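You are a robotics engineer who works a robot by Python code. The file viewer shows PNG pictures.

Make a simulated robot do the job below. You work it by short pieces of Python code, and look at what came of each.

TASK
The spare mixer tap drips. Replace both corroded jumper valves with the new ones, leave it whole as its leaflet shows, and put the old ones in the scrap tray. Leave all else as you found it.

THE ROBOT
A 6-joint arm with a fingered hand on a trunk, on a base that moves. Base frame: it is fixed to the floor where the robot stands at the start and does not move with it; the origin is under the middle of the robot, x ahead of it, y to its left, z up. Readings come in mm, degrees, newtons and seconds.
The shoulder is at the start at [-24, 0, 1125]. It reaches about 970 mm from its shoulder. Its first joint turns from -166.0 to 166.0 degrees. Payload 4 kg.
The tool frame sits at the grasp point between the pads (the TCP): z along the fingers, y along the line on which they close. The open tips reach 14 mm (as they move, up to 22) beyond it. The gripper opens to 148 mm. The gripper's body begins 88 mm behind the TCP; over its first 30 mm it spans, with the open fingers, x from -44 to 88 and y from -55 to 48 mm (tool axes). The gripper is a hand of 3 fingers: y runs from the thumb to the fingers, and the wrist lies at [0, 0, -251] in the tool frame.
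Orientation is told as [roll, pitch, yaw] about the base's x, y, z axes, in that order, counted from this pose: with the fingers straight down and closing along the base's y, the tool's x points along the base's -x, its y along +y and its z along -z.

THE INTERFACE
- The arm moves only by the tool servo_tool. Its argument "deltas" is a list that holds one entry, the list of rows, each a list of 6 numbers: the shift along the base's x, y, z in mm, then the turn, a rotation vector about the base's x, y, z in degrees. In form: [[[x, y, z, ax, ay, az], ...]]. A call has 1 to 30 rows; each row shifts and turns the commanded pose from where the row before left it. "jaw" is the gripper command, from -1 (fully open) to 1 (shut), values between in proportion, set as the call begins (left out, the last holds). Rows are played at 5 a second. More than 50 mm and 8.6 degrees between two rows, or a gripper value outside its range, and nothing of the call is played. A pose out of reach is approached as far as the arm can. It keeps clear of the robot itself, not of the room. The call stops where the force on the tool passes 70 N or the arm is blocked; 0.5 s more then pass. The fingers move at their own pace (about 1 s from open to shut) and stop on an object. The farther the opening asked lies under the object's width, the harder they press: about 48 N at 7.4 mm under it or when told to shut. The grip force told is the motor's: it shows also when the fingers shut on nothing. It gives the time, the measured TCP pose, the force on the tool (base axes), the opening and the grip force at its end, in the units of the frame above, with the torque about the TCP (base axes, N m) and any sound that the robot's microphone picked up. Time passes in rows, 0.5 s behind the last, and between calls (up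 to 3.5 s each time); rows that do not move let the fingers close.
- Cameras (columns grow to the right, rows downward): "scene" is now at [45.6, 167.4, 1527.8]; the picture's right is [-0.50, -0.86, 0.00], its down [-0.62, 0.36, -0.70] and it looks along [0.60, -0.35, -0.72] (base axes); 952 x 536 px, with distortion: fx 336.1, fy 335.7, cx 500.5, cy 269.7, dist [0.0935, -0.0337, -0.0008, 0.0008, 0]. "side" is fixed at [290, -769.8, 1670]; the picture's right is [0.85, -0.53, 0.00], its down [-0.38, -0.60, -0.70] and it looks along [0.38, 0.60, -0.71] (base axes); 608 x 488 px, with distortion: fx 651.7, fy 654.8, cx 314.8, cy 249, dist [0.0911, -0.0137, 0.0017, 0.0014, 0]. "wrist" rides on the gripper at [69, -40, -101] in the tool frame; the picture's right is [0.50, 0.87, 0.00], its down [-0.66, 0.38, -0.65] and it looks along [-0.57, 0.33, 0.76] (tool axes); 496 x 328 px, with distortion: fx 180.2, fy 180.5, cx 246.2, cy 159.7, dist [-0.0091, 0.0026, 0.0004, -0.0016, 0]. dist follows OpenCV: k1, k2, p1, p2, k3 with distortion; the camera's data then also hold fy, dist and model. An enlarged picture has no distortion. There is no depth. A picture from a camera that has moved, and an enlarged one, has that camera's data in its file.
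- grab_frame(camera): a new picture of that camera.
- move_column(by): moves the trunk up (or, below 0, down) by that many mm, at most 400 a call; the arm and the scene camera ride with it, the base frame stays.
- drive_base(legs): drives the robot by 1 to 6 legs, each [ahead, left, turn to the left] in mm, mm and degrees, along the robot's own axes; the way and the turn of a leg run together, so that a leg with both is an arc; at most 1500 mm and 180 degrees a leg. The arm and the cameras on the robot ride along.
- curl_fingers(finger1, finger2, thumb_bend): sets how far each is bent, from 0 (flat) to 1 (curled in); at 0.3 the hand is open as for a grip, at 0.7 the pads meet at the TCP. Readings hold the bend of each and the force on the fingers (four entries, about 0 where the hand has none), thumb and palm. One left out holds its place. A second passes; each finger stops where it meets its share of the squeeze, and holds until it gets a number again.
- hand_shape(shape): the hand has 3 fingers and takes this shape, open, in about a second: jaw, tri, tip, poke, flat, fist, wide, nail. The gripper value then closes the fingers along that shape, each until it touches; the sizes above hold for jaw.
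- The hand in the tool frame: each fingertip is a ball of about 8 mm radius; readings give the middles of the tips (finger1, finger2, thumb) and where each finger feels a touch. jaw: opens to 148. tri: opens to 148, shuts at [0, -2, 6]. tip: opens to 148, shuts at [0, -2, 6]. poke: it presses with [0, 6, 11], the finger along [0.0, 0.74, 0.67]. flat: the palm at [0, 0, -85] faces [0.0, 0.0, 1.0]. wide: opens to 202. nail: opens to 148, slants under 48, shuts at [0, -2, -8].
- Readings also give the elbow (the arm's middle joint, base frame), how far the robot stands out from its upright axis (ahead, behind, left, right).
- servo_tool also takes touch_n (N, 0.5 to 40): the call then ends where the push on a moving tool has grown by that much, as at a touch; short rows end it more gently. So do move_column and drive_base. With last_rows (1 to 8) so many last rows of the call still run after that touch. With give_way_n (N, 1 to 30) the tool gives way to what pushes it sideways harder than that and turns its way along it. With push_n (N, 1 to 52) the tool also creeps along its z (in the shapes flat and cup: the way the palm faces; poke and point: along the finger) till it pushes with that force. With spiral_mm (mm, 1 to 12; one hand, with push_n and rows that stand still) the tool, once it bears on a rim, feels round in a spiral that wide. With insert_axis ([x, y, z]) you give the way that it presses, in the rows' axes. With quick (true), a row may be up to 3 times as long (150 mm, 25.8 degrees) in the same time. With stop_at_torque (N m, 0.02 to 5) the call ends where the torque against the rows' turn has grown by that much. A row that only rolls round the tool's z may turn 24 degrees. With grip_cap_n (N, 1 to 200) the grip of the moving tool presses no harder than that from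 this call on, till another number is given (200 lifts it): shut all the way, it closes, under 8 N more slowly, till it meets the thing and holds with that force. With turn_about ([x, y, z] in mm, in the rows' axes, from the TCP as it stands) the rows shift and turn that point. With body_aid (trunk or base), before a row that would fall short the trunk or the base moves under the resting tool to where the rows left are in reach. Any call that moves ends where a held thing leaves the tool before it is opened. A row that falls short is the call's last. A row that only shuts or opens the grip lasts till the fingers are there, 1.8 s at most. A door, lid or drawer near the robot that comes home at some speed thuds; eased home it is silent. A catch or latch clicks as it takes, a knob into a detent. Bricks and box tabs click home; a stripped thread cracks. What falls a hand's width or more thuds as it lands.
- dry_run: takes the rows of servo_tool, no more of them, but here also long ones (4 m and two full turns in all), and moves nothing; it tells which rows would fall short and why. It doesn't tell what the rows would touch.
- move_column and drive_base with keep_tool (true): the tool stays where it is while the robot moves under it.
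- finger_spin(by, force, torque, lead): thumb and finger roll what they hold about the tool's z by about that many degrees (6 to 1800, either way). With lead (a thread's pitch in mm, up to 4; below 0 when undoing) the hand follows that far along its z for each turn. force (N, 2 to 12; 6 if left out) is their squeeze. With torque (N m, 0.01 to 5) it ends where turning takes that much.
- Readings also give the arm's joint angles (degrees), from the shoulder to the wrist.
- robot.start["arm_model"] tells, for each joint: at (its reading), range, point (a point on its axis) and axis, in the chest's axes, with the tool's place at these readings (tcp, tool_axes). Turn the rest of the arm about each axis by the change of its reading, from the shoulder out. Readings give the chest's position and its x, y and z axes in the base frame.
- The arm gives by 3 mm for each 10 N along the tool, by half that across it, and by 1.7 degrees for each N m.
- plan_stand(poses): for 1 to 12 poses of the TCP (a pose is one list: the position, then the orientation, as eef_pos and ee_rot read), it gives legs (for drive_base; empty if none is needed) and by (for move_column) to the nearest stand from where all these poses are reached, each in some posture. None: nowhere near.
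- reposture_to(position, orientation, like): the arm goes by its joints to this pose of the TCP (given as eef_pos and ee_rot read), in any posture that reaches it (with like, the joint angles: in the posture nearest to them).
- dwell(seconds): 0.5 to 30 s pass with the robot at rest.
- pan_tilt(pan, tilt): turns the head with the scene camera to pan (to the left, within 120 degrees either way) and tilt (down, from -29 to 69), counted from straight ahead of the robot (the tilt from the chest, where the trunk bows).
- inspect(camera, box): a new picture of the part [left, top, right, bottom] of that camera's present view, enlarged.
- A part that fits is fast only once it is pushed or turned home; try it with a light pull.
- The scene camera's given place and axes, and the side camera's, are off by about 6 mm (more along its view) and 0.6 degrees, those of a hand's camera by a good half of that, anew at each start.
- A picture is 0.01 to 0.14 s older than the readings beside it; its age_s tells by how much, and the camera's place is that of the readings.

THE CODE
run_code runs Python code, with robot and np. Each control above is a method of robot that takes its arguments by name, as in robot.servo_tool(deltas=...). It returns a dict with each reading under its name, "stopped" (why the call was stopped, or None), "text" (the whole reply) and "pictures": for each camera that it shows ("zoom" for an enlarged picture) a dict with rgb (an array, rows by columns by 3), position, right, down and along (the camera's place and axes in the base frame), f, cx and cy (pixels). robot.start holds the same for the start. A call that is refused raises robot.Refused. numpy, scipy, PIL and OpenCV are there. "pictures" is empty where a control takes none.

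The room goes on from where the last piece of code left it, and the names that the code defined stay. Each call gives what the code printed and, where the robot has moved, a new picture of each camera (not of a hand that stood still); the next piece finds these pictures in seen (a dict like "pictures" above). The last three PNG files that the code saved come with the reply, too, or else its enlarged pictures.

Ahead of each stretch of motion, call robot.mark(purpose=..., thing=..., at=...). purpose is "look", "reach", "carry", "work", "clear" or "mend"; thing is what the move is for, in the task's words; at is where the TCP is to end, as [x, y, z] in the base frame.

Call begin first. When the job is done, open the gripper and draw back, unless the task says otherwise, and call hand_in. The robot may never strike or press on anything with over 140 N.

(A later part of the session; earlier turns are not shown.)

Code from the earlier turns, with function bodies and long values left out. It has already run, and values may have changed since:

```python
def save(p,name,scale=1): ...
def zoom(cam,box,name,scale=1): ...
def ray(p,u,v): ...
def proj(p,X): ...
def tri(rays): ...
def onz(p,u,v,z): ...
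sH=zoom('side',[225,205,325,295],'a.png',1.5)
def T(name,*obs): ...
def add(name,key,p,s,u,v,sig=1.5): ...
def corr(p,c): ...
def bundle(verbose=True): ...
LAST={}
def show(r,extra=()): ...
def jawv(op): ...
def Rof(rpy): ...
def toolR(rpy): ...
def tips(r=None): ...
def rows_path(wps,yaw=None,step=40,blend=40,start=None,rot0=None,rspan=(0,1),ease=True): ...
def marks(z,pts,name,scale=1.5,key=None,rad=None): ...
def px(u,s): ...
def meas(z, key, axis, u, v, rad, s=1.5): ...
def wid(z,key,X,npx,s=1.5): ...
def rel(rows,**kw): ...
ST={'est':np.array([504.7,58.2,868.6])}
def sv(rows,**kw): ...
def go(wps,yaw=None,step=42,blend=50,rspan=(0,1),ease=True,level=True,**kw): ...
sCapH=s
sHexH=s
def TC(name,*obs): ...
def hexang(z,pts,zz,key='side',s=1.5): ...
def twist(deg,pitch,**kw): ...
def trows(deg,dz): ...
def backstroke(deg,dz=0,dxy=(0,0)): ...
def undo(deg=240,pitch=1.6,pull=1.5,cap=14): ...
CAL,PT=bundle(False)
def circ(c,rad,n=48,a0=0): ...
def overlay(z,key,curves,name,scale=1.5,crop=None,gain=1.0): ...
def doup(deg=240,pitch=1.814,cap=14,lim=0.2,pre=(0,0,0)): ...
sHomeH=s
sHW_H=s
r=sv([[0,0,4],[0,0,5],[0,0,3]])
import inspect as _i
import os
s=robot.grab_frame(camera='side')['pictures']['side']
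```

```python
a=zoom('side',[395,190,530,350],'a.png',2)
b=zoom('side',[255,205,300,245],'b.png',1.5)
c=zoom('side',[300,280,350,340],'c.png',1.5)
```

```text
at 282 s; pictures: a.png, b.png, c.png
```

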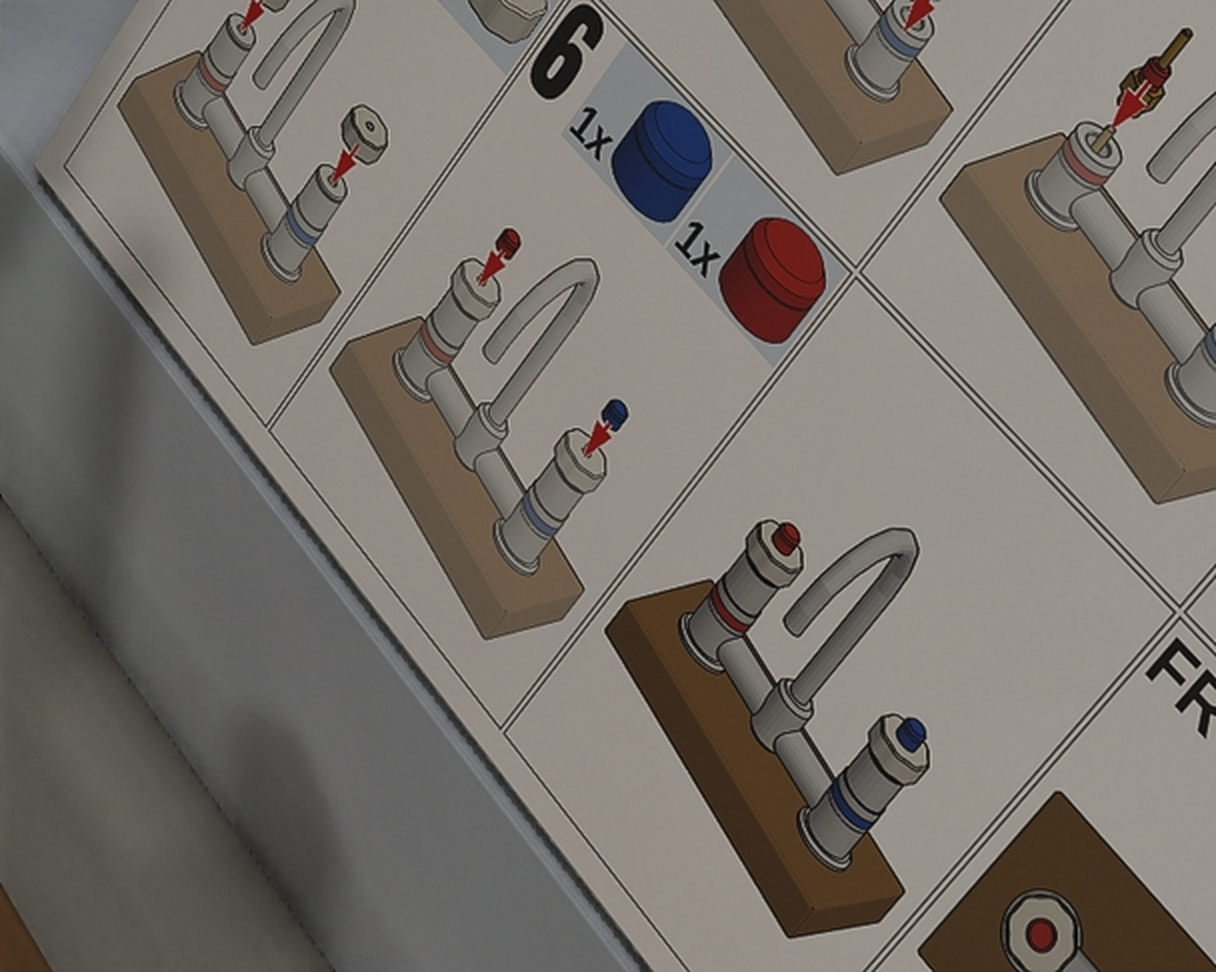

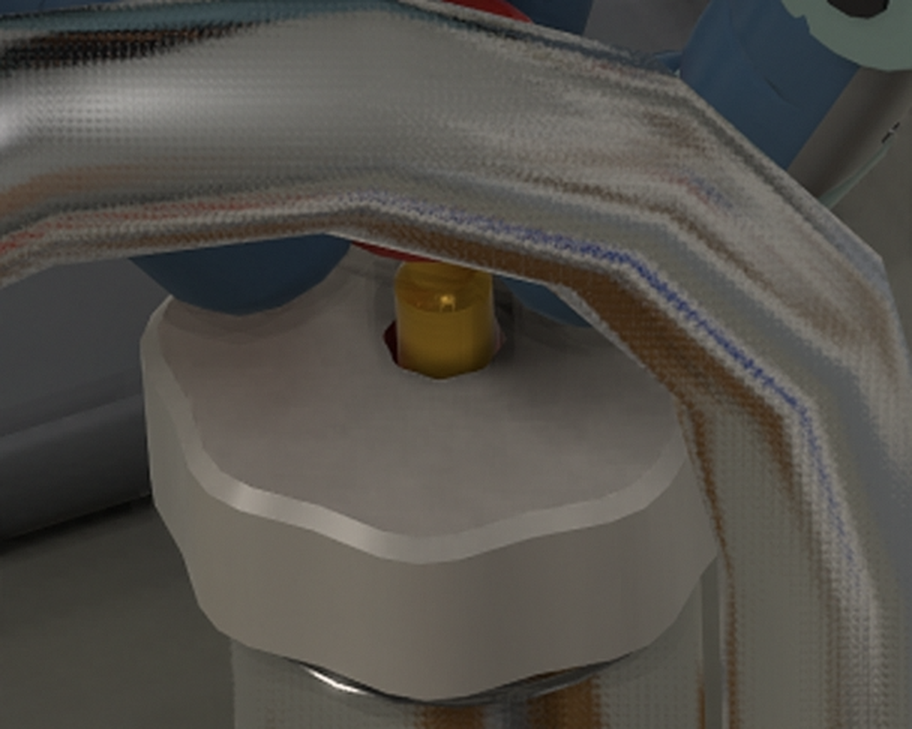

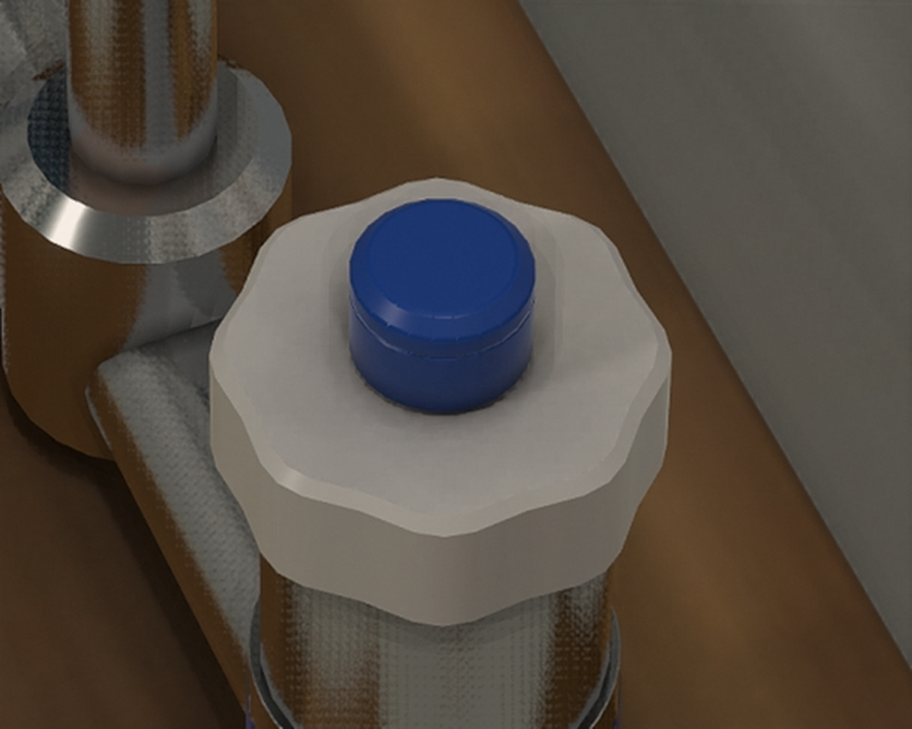

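```python
robot.mark(purpose='mend',thing='red cap',at=[625.5,-140.4,1008.5])
r=sv([[0,0,-3],[0,0,-4],[0,0,-3],[0,0,-2],[0,0,-1.5],[0,0,-1],[0,0,-1],[0,0,0]],touch_n=3)
print(r['fingertips'],r['touch'])
a=zoom('side',[255,205,300,245],'a.png',1.5)
b=zoom('wrist',[160,90,330,220],'b.png',2)
```

```text
t 283.8 pos [625.2, -140.2, 1007.4] rot [0.1, 0.1, -95.1] F [-0.3, 0.7, 0.3] T [0.0, 0.01, 0.01] open 19.4 grip 19.9 stop None
   est [ 625.4 -140.3 1007. ] ['touch: [[9.8, 5.0, 4.3], [-7.4, 4.4, 3.4], [0.3, -10.8, 3.0]]']
[[12.6, 6.1, 5.3], [-11.7, 6.3, 4.1], [-0.4, -15.4, 3.8]] [[9.8, 5.0, 4.3], [-7.4, 4.4, 3.4], [0.3, -10.8, 3.0]]
at 284 s; pictures: scene, wrist, side, a.png, b.png
```

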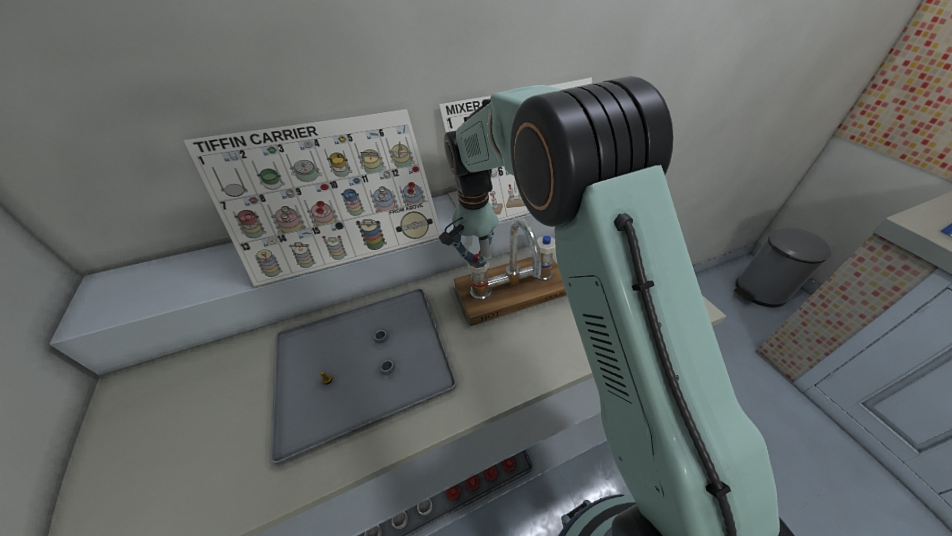

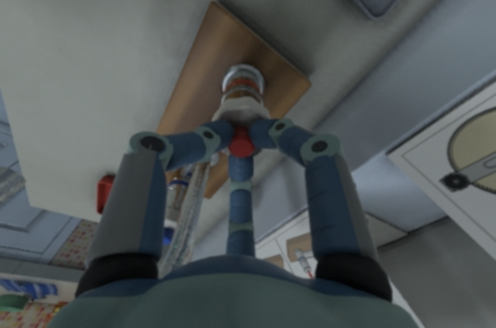

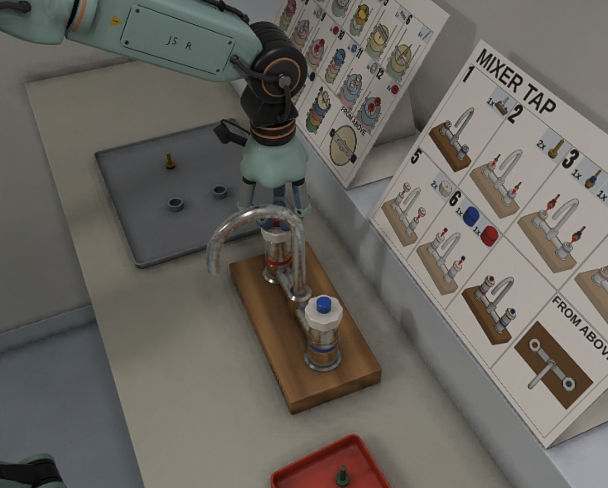

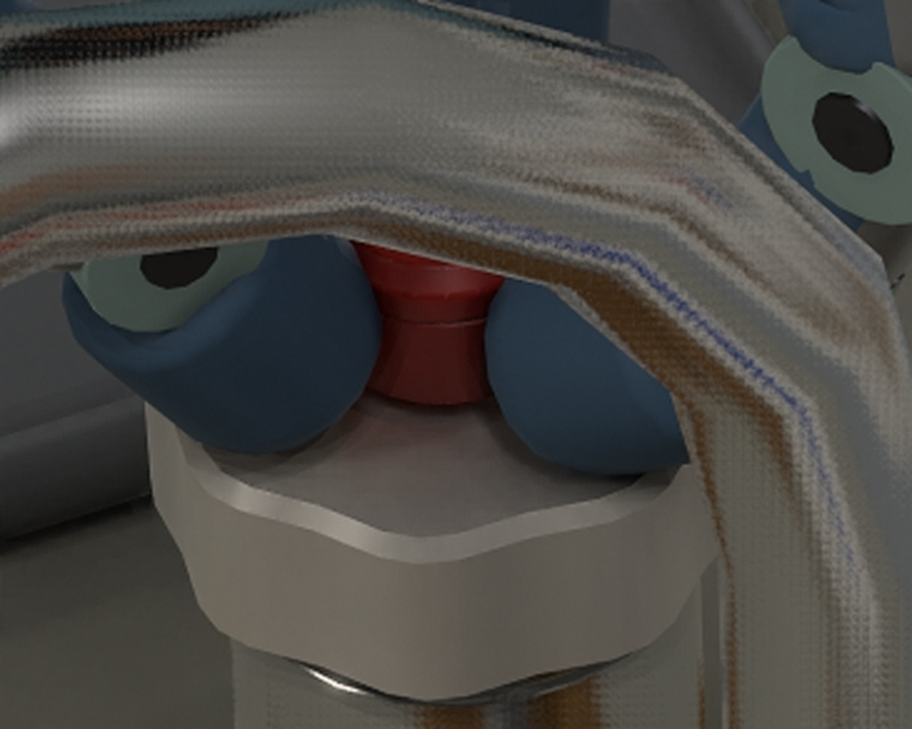

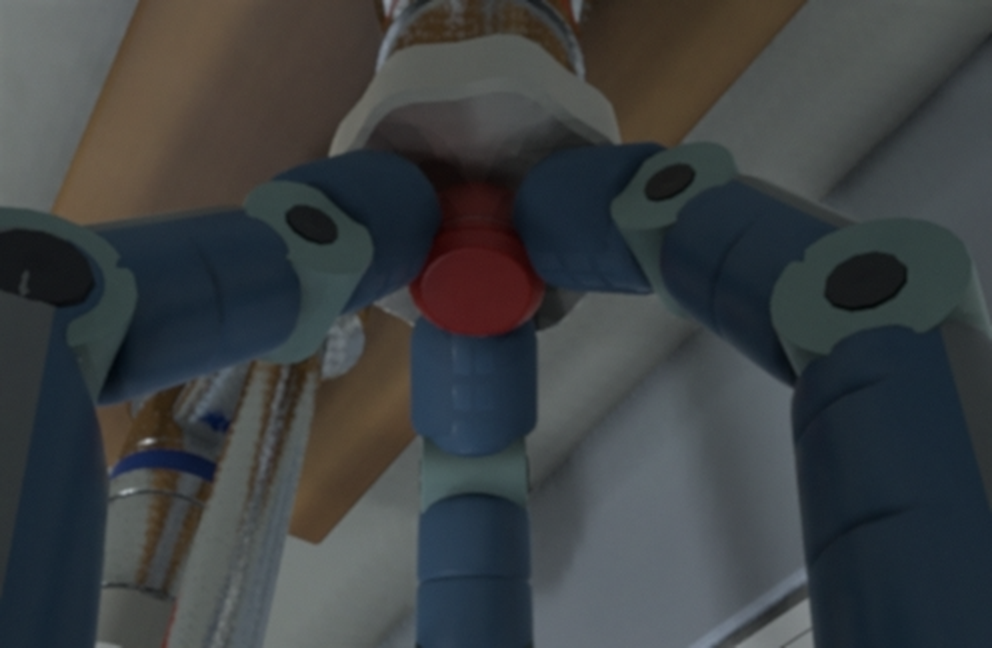

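```python
robot.mark(purpose='work',thing='red cap',at=[625,-140.2,1018])
r=sv([[0,0,0.7],[0,0,0.5],[0,0,4],[0,0,8],[0,0,6],[0,0,2]],op=28)
a=zoom('side',[255,205,300,245],'a.png',1.5)
b=zoom('wrist',[160,90,330,220],'b.png',2)
print(r['fingertips'])
```

```text
t 285.9 pos [624.4, -139.8, 1027.4] rot [0.1, 0.1, -95.1] F [-0.1, 0.0, -1.5] T [0.02, -0.02, -0.02] open 26.9 grip 0.0 stop None
   est [ 625.1 -140.2 1028. ] ['heard: snap']
[[18.3, 11.0, 5.9], [-18.3, 11.3, 6.2], [0.5, -21.1, 5.6]]
at 286 s; pictures: scene, wrist, side, a.png, b.png
```

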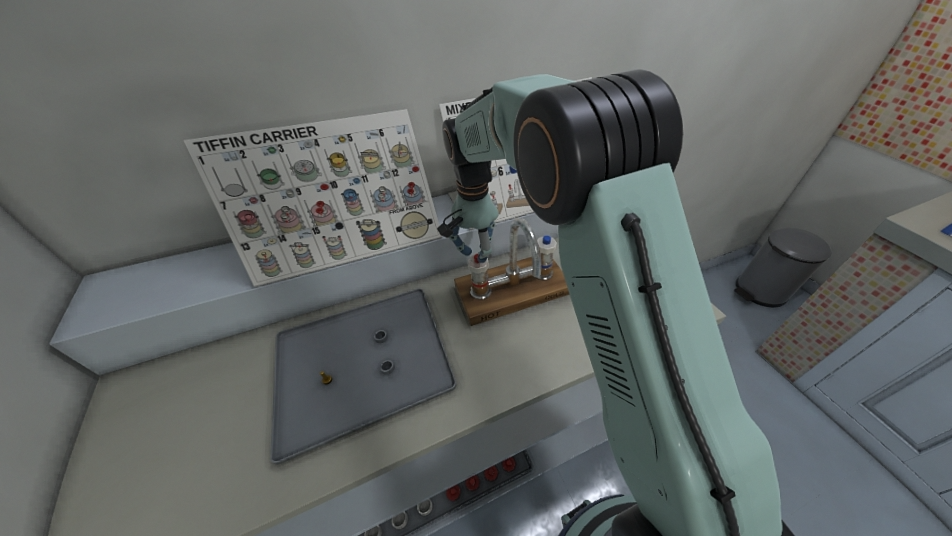

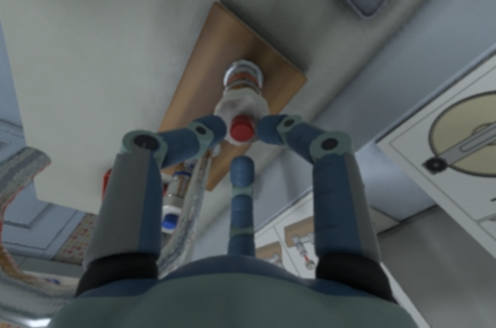

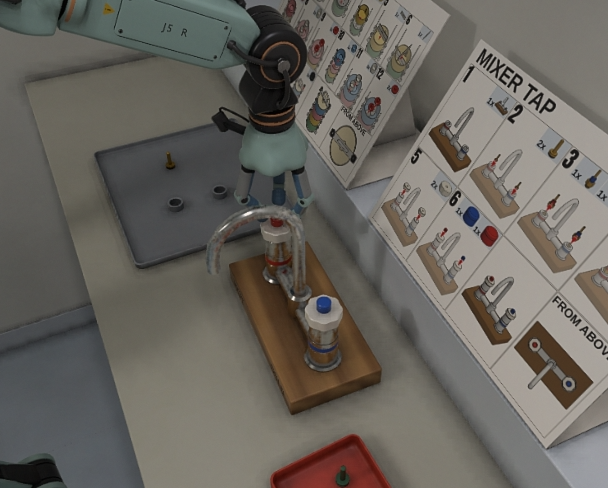

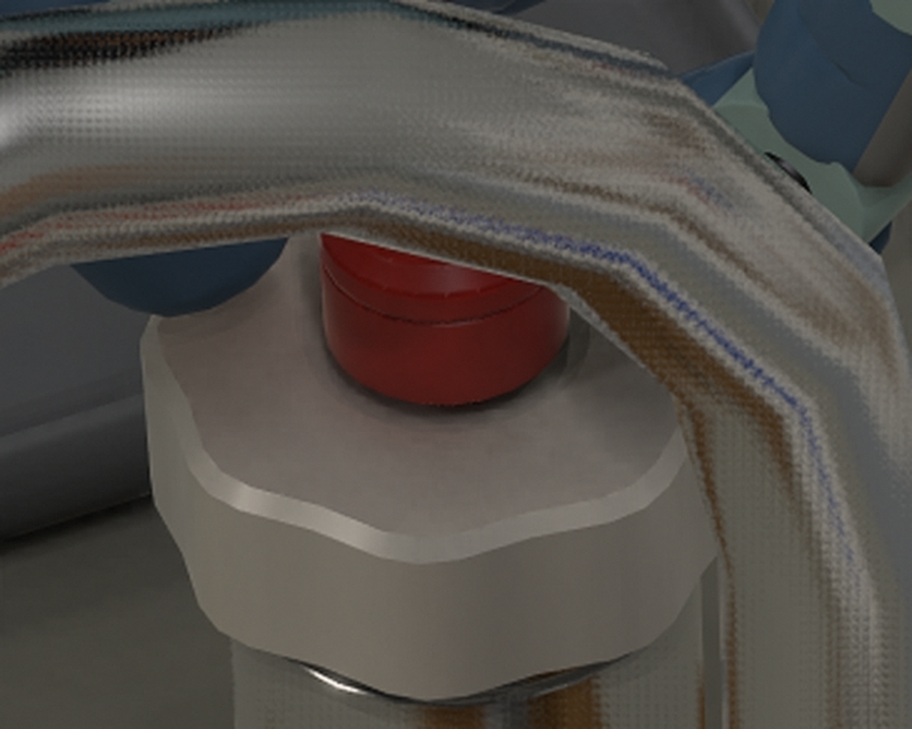

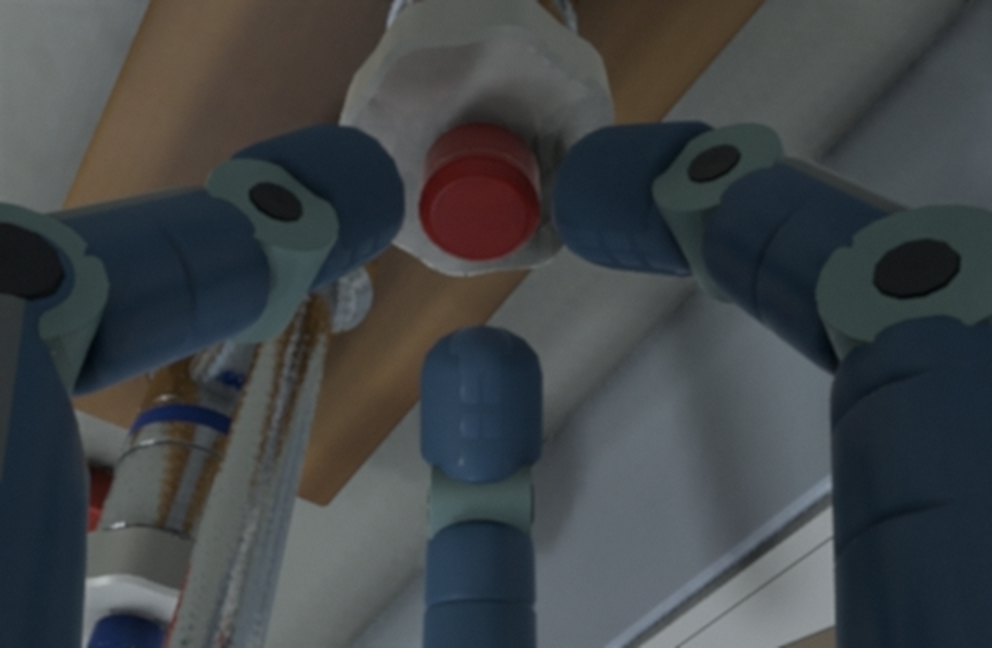

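```python
a=zoom('side',[230,175,330,265],'a.png',1.5)
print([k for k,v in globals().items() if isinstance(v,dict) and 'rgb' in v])
print(sorted(os.listdir('pics'))[:60])
```

```text
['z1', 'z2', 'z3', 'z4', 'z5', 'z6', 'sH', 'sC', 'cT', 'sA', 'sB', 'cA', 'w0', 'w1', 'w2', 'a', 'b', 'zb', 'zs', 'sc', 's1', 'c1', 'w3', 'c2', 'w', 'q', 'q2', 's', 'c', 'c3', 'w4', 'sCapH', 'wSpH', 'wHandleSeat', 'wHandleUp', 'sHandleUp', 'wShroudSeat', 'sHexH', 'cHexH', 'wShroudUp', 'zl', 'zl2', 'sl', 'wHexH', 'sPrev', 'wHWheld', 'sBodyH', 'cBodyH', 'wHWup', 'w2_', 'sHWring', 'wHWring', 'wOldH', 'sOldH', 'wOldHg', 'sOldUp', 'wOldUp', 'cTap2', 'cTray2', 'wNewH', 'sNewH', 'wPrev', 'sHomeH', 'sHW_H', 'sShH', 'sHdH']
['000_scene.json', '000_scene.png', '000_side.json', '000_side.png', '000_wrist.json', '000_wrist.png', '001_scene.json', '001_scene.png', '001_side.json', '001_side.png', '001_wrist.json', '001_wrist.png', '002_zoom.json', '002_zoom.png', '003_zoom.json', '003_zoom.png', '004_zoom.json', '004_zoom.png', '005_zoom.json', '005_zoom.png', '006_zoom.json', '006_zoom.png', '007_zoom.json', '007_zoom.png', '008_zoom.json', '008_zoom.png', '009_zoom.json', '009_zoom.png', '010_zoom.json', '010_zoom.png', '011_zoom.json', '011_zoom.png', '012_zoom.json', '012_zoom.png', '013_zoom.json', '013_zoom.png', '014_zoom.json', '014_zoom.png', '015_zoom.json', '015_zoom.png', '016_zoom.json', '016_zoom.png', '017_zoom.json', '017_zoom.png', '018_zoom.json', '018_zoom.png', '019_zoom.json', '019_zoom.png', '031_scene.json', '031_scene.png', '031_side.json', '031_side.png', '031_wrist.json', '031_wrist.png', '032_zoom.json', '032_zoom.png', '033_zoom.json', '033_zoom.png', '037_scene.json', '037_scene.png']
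at 286 s; pictures: a.png
```

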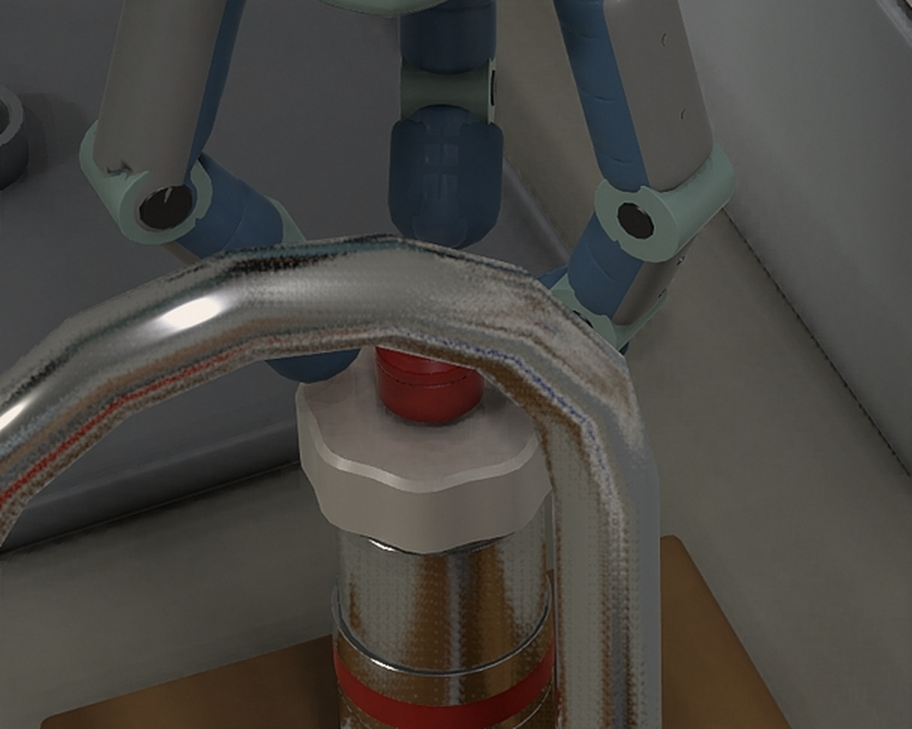

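```python
from PIL import Image
print(sH['rgb'].shape, sH['f'], sCapH['f'], a['f'])
def crop(z,X,half,out):
    q=corr(z,CAL['side']); u,v=proj(q,np.array(X,float))[:2]
    k=q['f']/((np.array(X)-q['position'])@q['along'])
    im=Image.fromarray(z['rgb']).resize((out,out),Image.BICUBIC,box=(max(0,u-half*k),max(0,v-half*k),u+half*k,v+half*k))
    return np.array(im)
zz=zoom('side',[255,205,300,245],'tmp.png',1)
ims=[]
for z,X in ((sH,[615.6,-131.8,990]),(zz,[624.6,-139.8,990])):
    try: ims.append(crop(z,X,22,600))
    except Exception as e: print(e)
Image.fromarray(np.clip(np.hstack(ims)*1.6,0,255).astype('uint8')).save('a.png')
```

```text
(486, 608, 3) 3538.9 3754.7 3538.9
at 286 s; pictures: tmp.png, a.png
```

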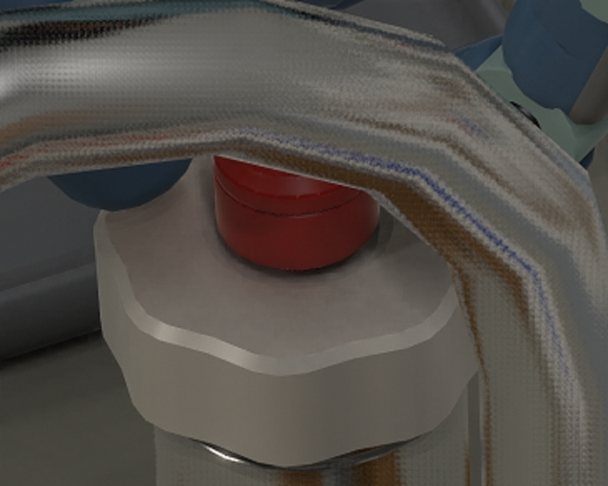

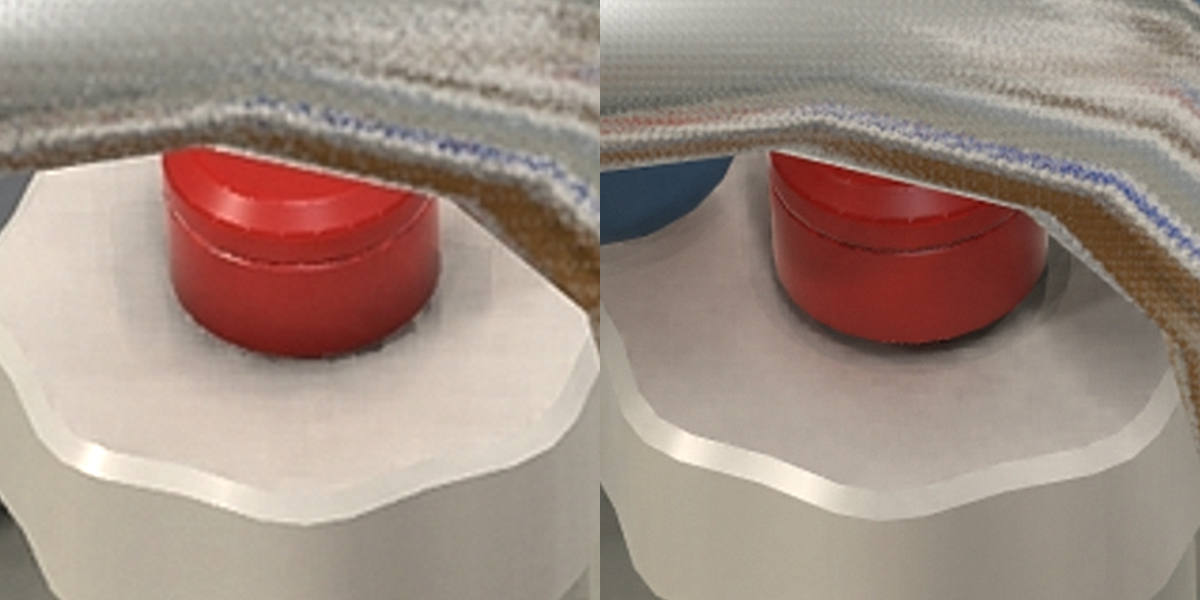

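```python
def strip(z,X,halfw,zlo,zhi,out=8):
    # rectify: sample picture on vertical plane through the axis, facing the camera
    import cv2
    q=corr(z,CAL['side']); d=np.array(X[:2])-q['position'][:2]; d/=np.linalg.norm(d); rt=np.array([d[1],-d[0]])
    xs=np.arange(-halfw,halfw,1/out); zs=np.arange(zhi,zlo,-1/out)
    XX,ZZ=np.meshgrid(xs,zs); P=np.stack([X[0]+XX*rt[0],X[1]+XX*rt[1],ZZ],-1)-q['position']
    al=P@q['along']; u=q['cx']+q['f']*(P@q['right'])/al; v=q['cy']+q['f']*(P@q['down'])/al
    return cv2.remap(z['rgb'],u.astype('f4'),v.astype('f4'),cv2.INTER_CUBIC)
zn=zoom('side',[230,195,330,285],'tmp.png',1)
ims=[strip(sH,[615.6,-131.8],30,895,1005),strip(zn,[624.6,-139.8],30,895,1005)]
Image.fromarray(np.clip(np.hstack(ims)*1.6,0,255).astype('uint8')).save('a.png')
```

```text
at 286 s; pictures: tmp.png, a.png
```

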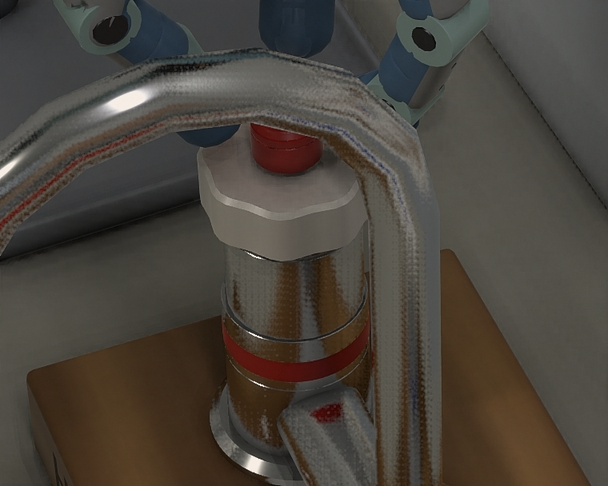

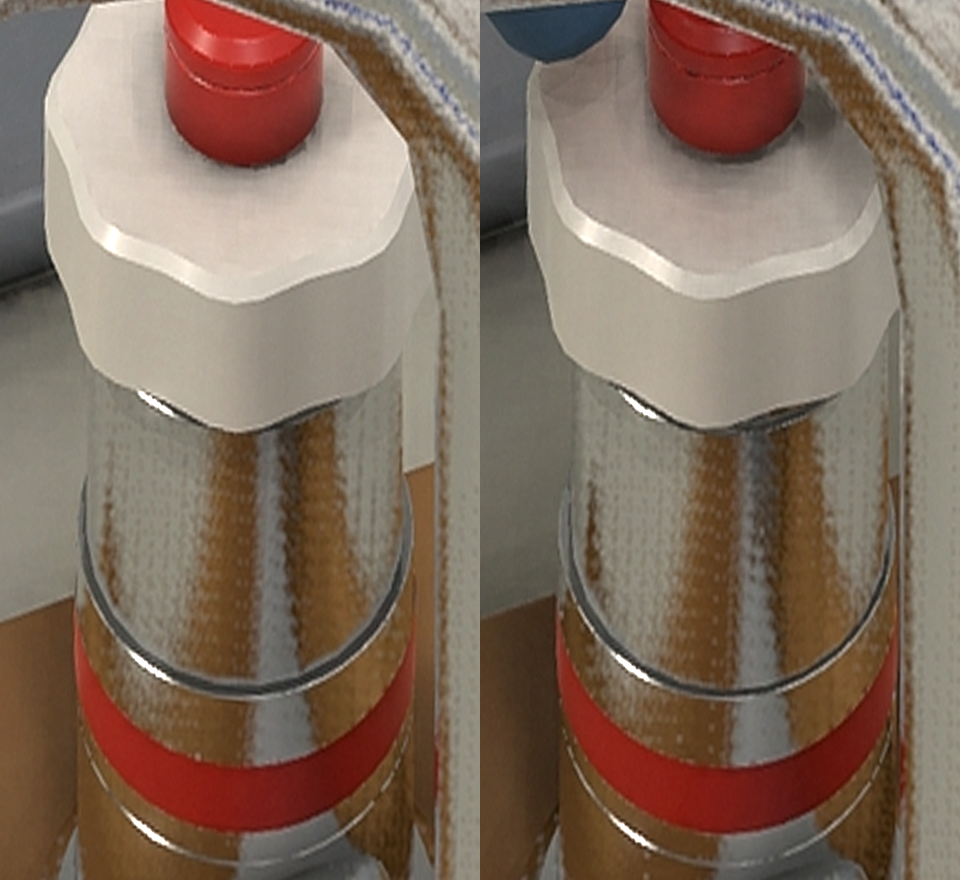

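```python
ims=[strip(sHexH,[615.6,-131.8],26,895,1008),strip(sHomeH,[624.6,-139.8],26,895,1008),strip(sHW_H,[624.6,-139.8],26,895,1008)]
Image.fromarray(np.clip(np.hstack(ims)*1.6,0,255).astype('uint8')).save('a.png')
```

```text
at 286 s; pictures: a.png
```

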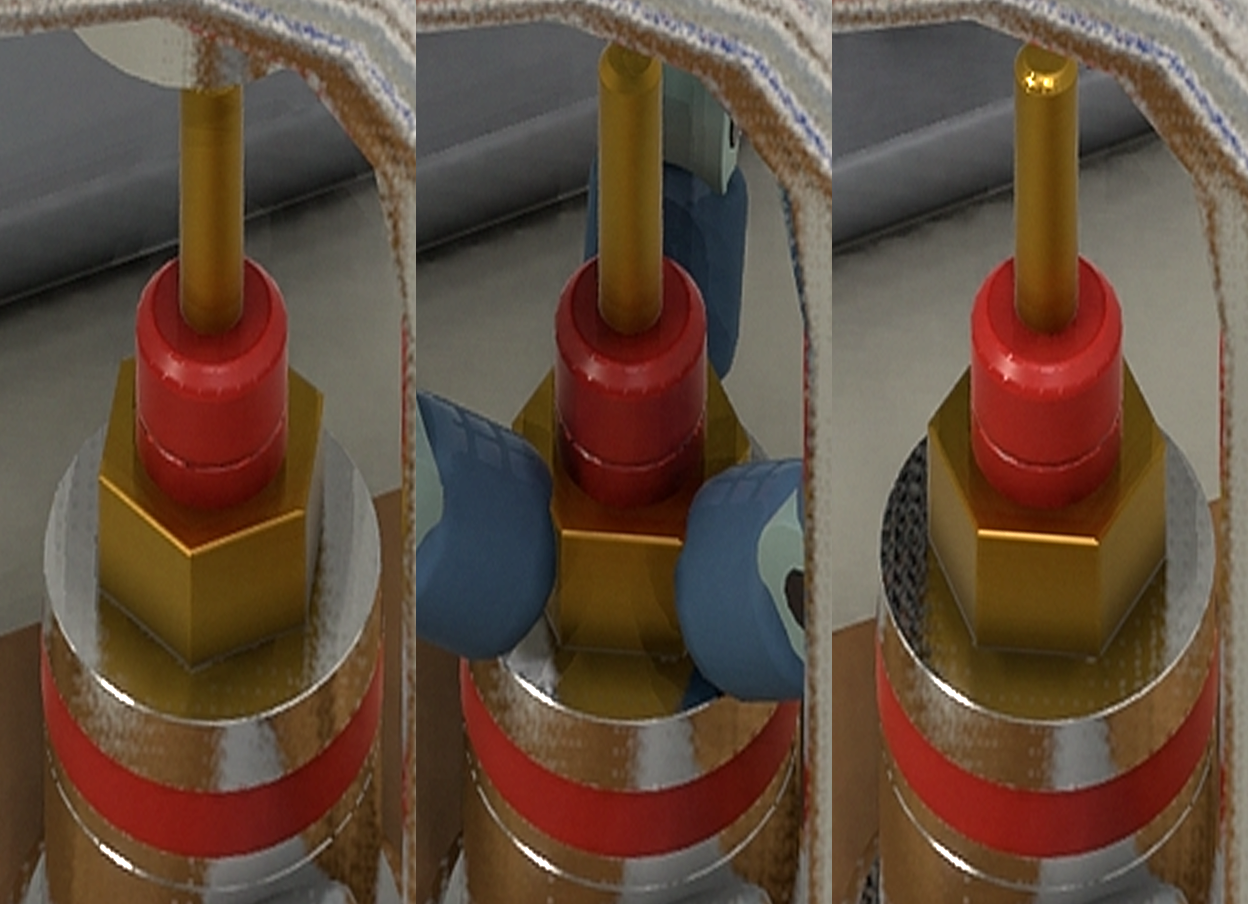

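```python
robot.mark(purpose='work',thing='red cap',at=[625,-140.2,1016])
r=sv([[0,0,0]]*2+[[0,0,-2]]*3+[[0,0,-1.5]]*9,jaw=1,grip_cap_n=15,touch_n=18)
print(r['fingertips'],r['touch'],r['finger forces'])
a=zoom('side',[255,205,300,245],'a.png',1.5)
b=zoom('wrist',[160,90,330,220],'b.png',2)
```

```text
t 289.5 pos [626.4, -140.0, 1023.5] rot [0.1, 0.1, -95.1] F [0.3, 0.8, 3.5] T [0.0, 0.02, -0.03] open 0.3 grip 14.7 stop stopped in row 10: the force on the tool changed by as much as was asked; the commanded pose now lies on the row's line, as far along as the tool got
   est [ 625.5 -140.1 1023.5] []
Traceback (most recent call last):
  File "code85", line 3, in <module>
    print(r['fingertips'],r['touch'],r['finger forces'])
                          ~^^^^^^^^^
KeyError: 'touch'
at 290 s; pictures: scene, wrist, side
```

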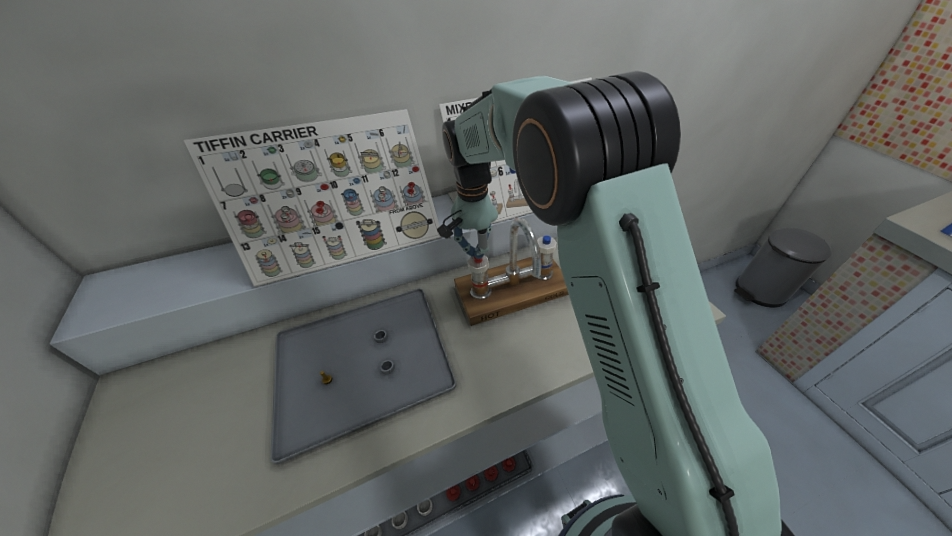

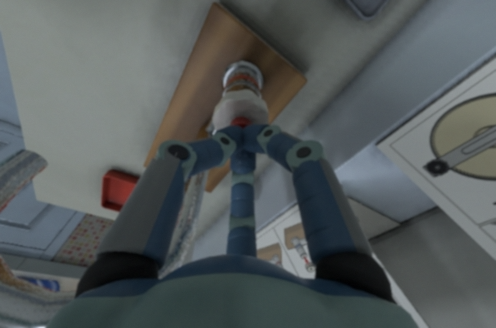

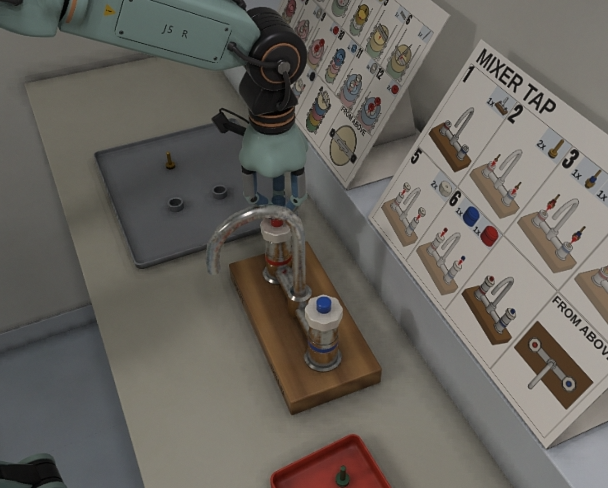

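```python
print(r['text'])
zn2=zoom('side',[230,195,330,285],'tmp.png',1)
ims=[strip(sH,[615.6,-131.8],26,895,1005),strip(zn,[624.6,-139.8],26,895,1005),strip(zn2,[624.6,-139.8],26,895,1005)]
Image.fromarray(np.clip(np.hstack(ims)*1.6,0,255).astype('uint8')).save('a.png')
b=zoom('wrist',[160,90,330,220],'b.png',2)
```

```text
time: 289.5
eef_pos: [626.4, -140.0, 1023.5]
ee_rot: [0.1, 0.1, -95.1]
ft_force: [0.3, 0.8, 3.5]
ft_torque: [0.0, 0.02, -0.03]
opening: 0.3
finger_force: 14.7
shape: tip
bend: [0.7, 0.7, 0.7]
finger forces: [0.1, 0.0, 0.0, 0.0, 0.0, 0.0]
fingertips: [[5.8, 4.4, 5.5], [-6.4, 4.0, 6.1], [0.2, -4.5, 6.4]]
joint angles: [7.2, 29.5, 0.0, 80.6, 1.1, 62.3, -2.5]
elbow: [306.0, -94.3, 1401.2]
joints allow a turn about the tool's z of: [170.0, -170.0]
trunk travel left (down, up): [-275.0, 42.0]
robot x, y, heading: [74.4, -68.6, 0.0]
stands out: [601.0, 278.0, 360.0, 260.0]
chest position: [21.8, -69.9, 1129.7]
chest axes: [[0.9912, 0.0, -0.1321], [0.0, 1.0, -0.0001], [0.1321, 0.0001, 0.9912]]
head pan, tilt: [-30.2, 45.7]
stopped in row 10: the force on the tool changed by as much as was asked; the commanded pose now lies on the row's line, as far along as the tool got
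at 290 s; pictures: tmp.png, a.png, b.png
```

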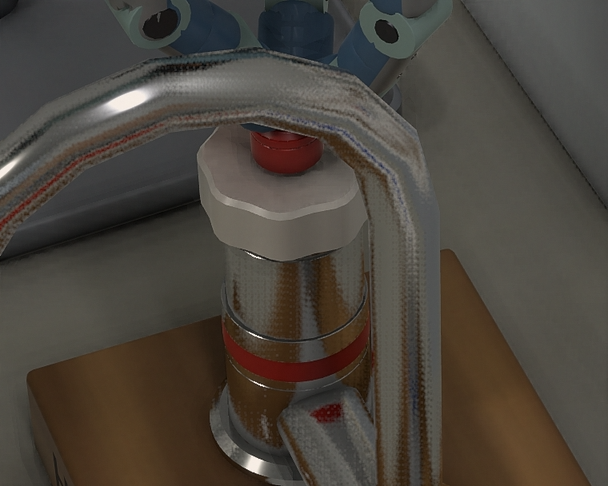

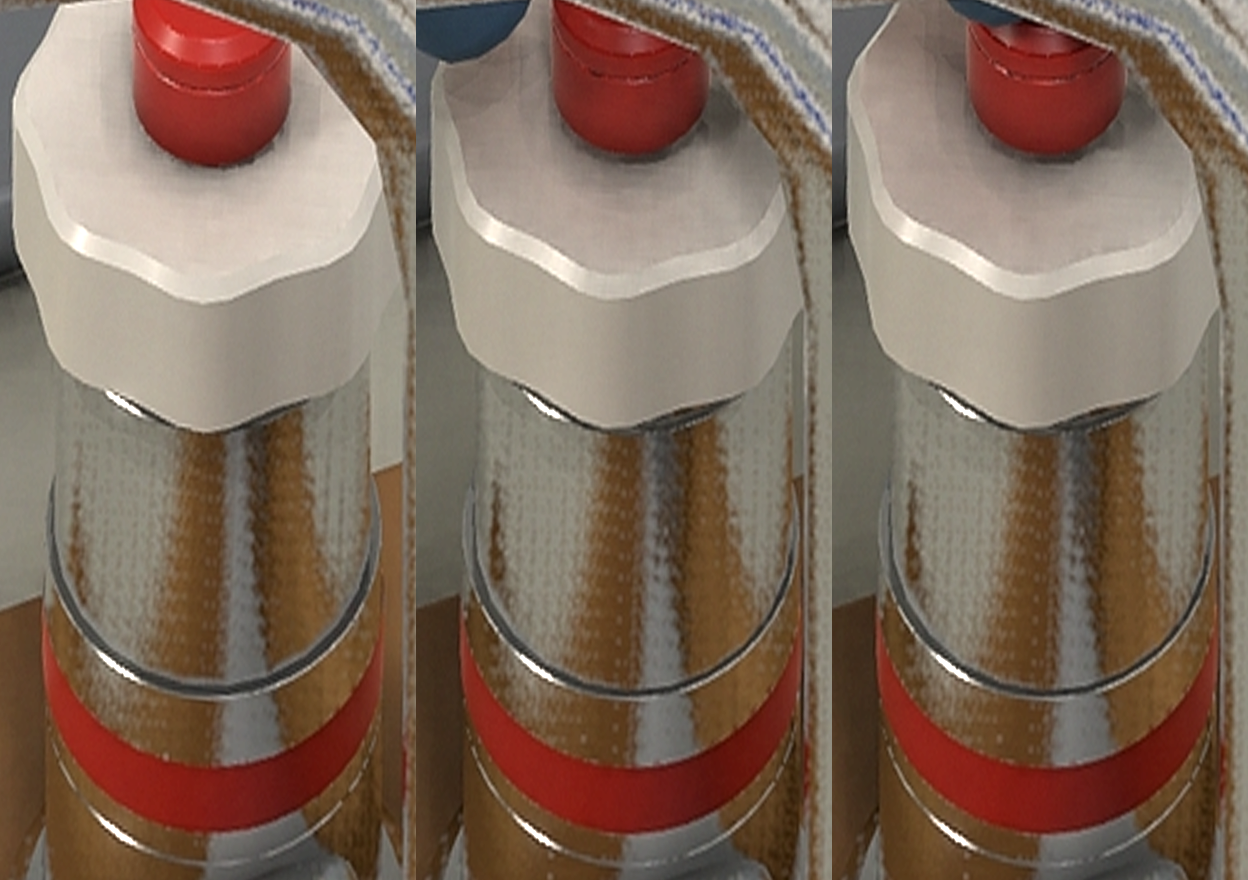

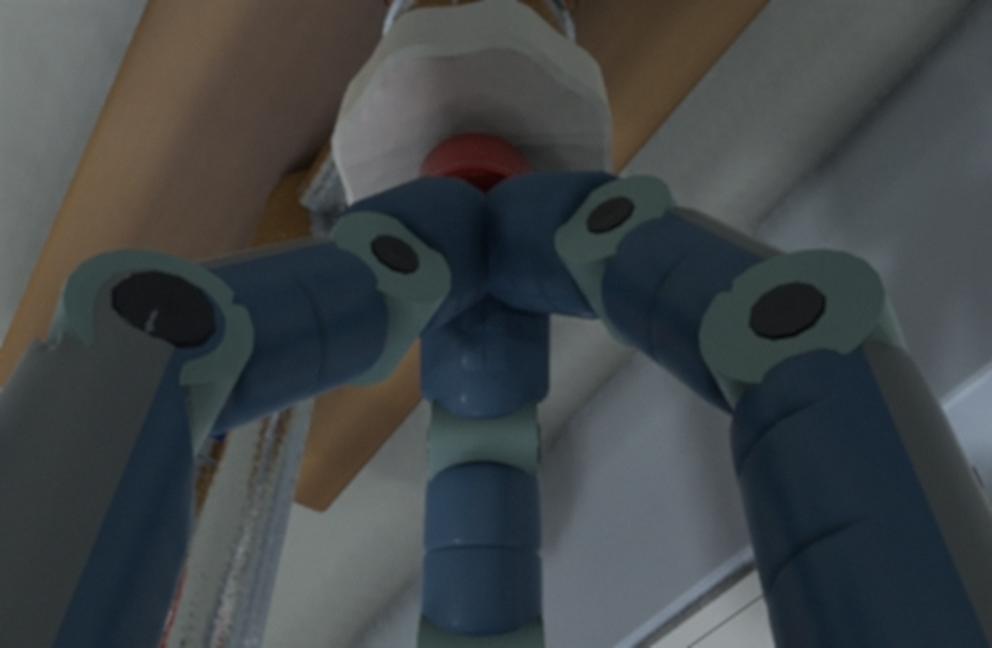

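```python
robot.mark(purpose='work',thing='red cap',at=[625,-140.1,1011])
r=sv([[0,0,2],[-0.5,0,0],[0,0,-3],[0,0,-6],[0,0,-5],[0,0,-2]],op=29)
r=sv([[0,0,0]]*4,jaw=1,grip_cap_n=16)
print(r['fingertips'],r['finger forces'])
r=sv([[0,0,0.6]]*3+[[0,0,0]]*3,touch_n=4)
print(r['fingertips'],r['finger forces'])
zn3=zoom('side',[230,195,330,285],'tmp.png',1)
ims=[strip(zn2,[624.6,-139.8],26,895,1005),strip(zn3,[624.6,-139.8],26,895,1005)]
Image.fromarray(np.clip(np.hstack(ims)*1.6,0,255).astype('uint8')).save('a.png')
```

```text
t 291.0 pos [625.1, -139.8, 1008.4] rot [0.0, 0.1, -95.1] F [-0.9, 0.0, -0.2] T [0.02, 0.0, 0.0] open 28.6 grip 0.0 stop None
   est [ 625.  -140.  1009.2] []
t 292.4 pos [625.3, -139.9, 1008.0] rot [0.0, 0.2, -95.1] F [-1.1, 0.9, -0.4] T [0.05, 0.0, 0.03] open 14.1 grip 16.3 stop None
   est [ 625.1 -140.  1008.8] ['mean force: [-0.15, -0.02, 0.27]', 'touch: [[8.7, 5.3, 7.1], [-7.5, 4.9, 5.8], [1.3, -10.5, 5.2]]']
[[12.9, 8.2, 6.2], [-12.9, 6.5, 5.3], [0.2, -15.4, 6.4]] [18.6, 12.7, 0.1, 0.1, 14.7, 0.0]
t 293.8 pos [625.4, -140.1, 1008.1] rot [0.0, 0.1, -95.1] F [-1.3, -0.6, -2.7] T [-0.01, 0.02, 0.01] open 14.1 grip 16.2 stop None
   est [ 625.2 -140.  1009.9] ['mean force: [-1.29, 0.09, -2.74]', 'touch: [[9.4, 4.7, 5.3], [-7.8, 5.0, 5.3], [1.3, -9.8, 5.1]]']
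[[13.0, 6.9, 5.9], [-12.9, 6.5, 5.3], [0.2, -15.4, 6.4]] [16.4, 12.6, 0.0, 0.0, 15.2, 0.0]
at 294 s; pictures: scene, wrist, side, tmp.png, a.png
```

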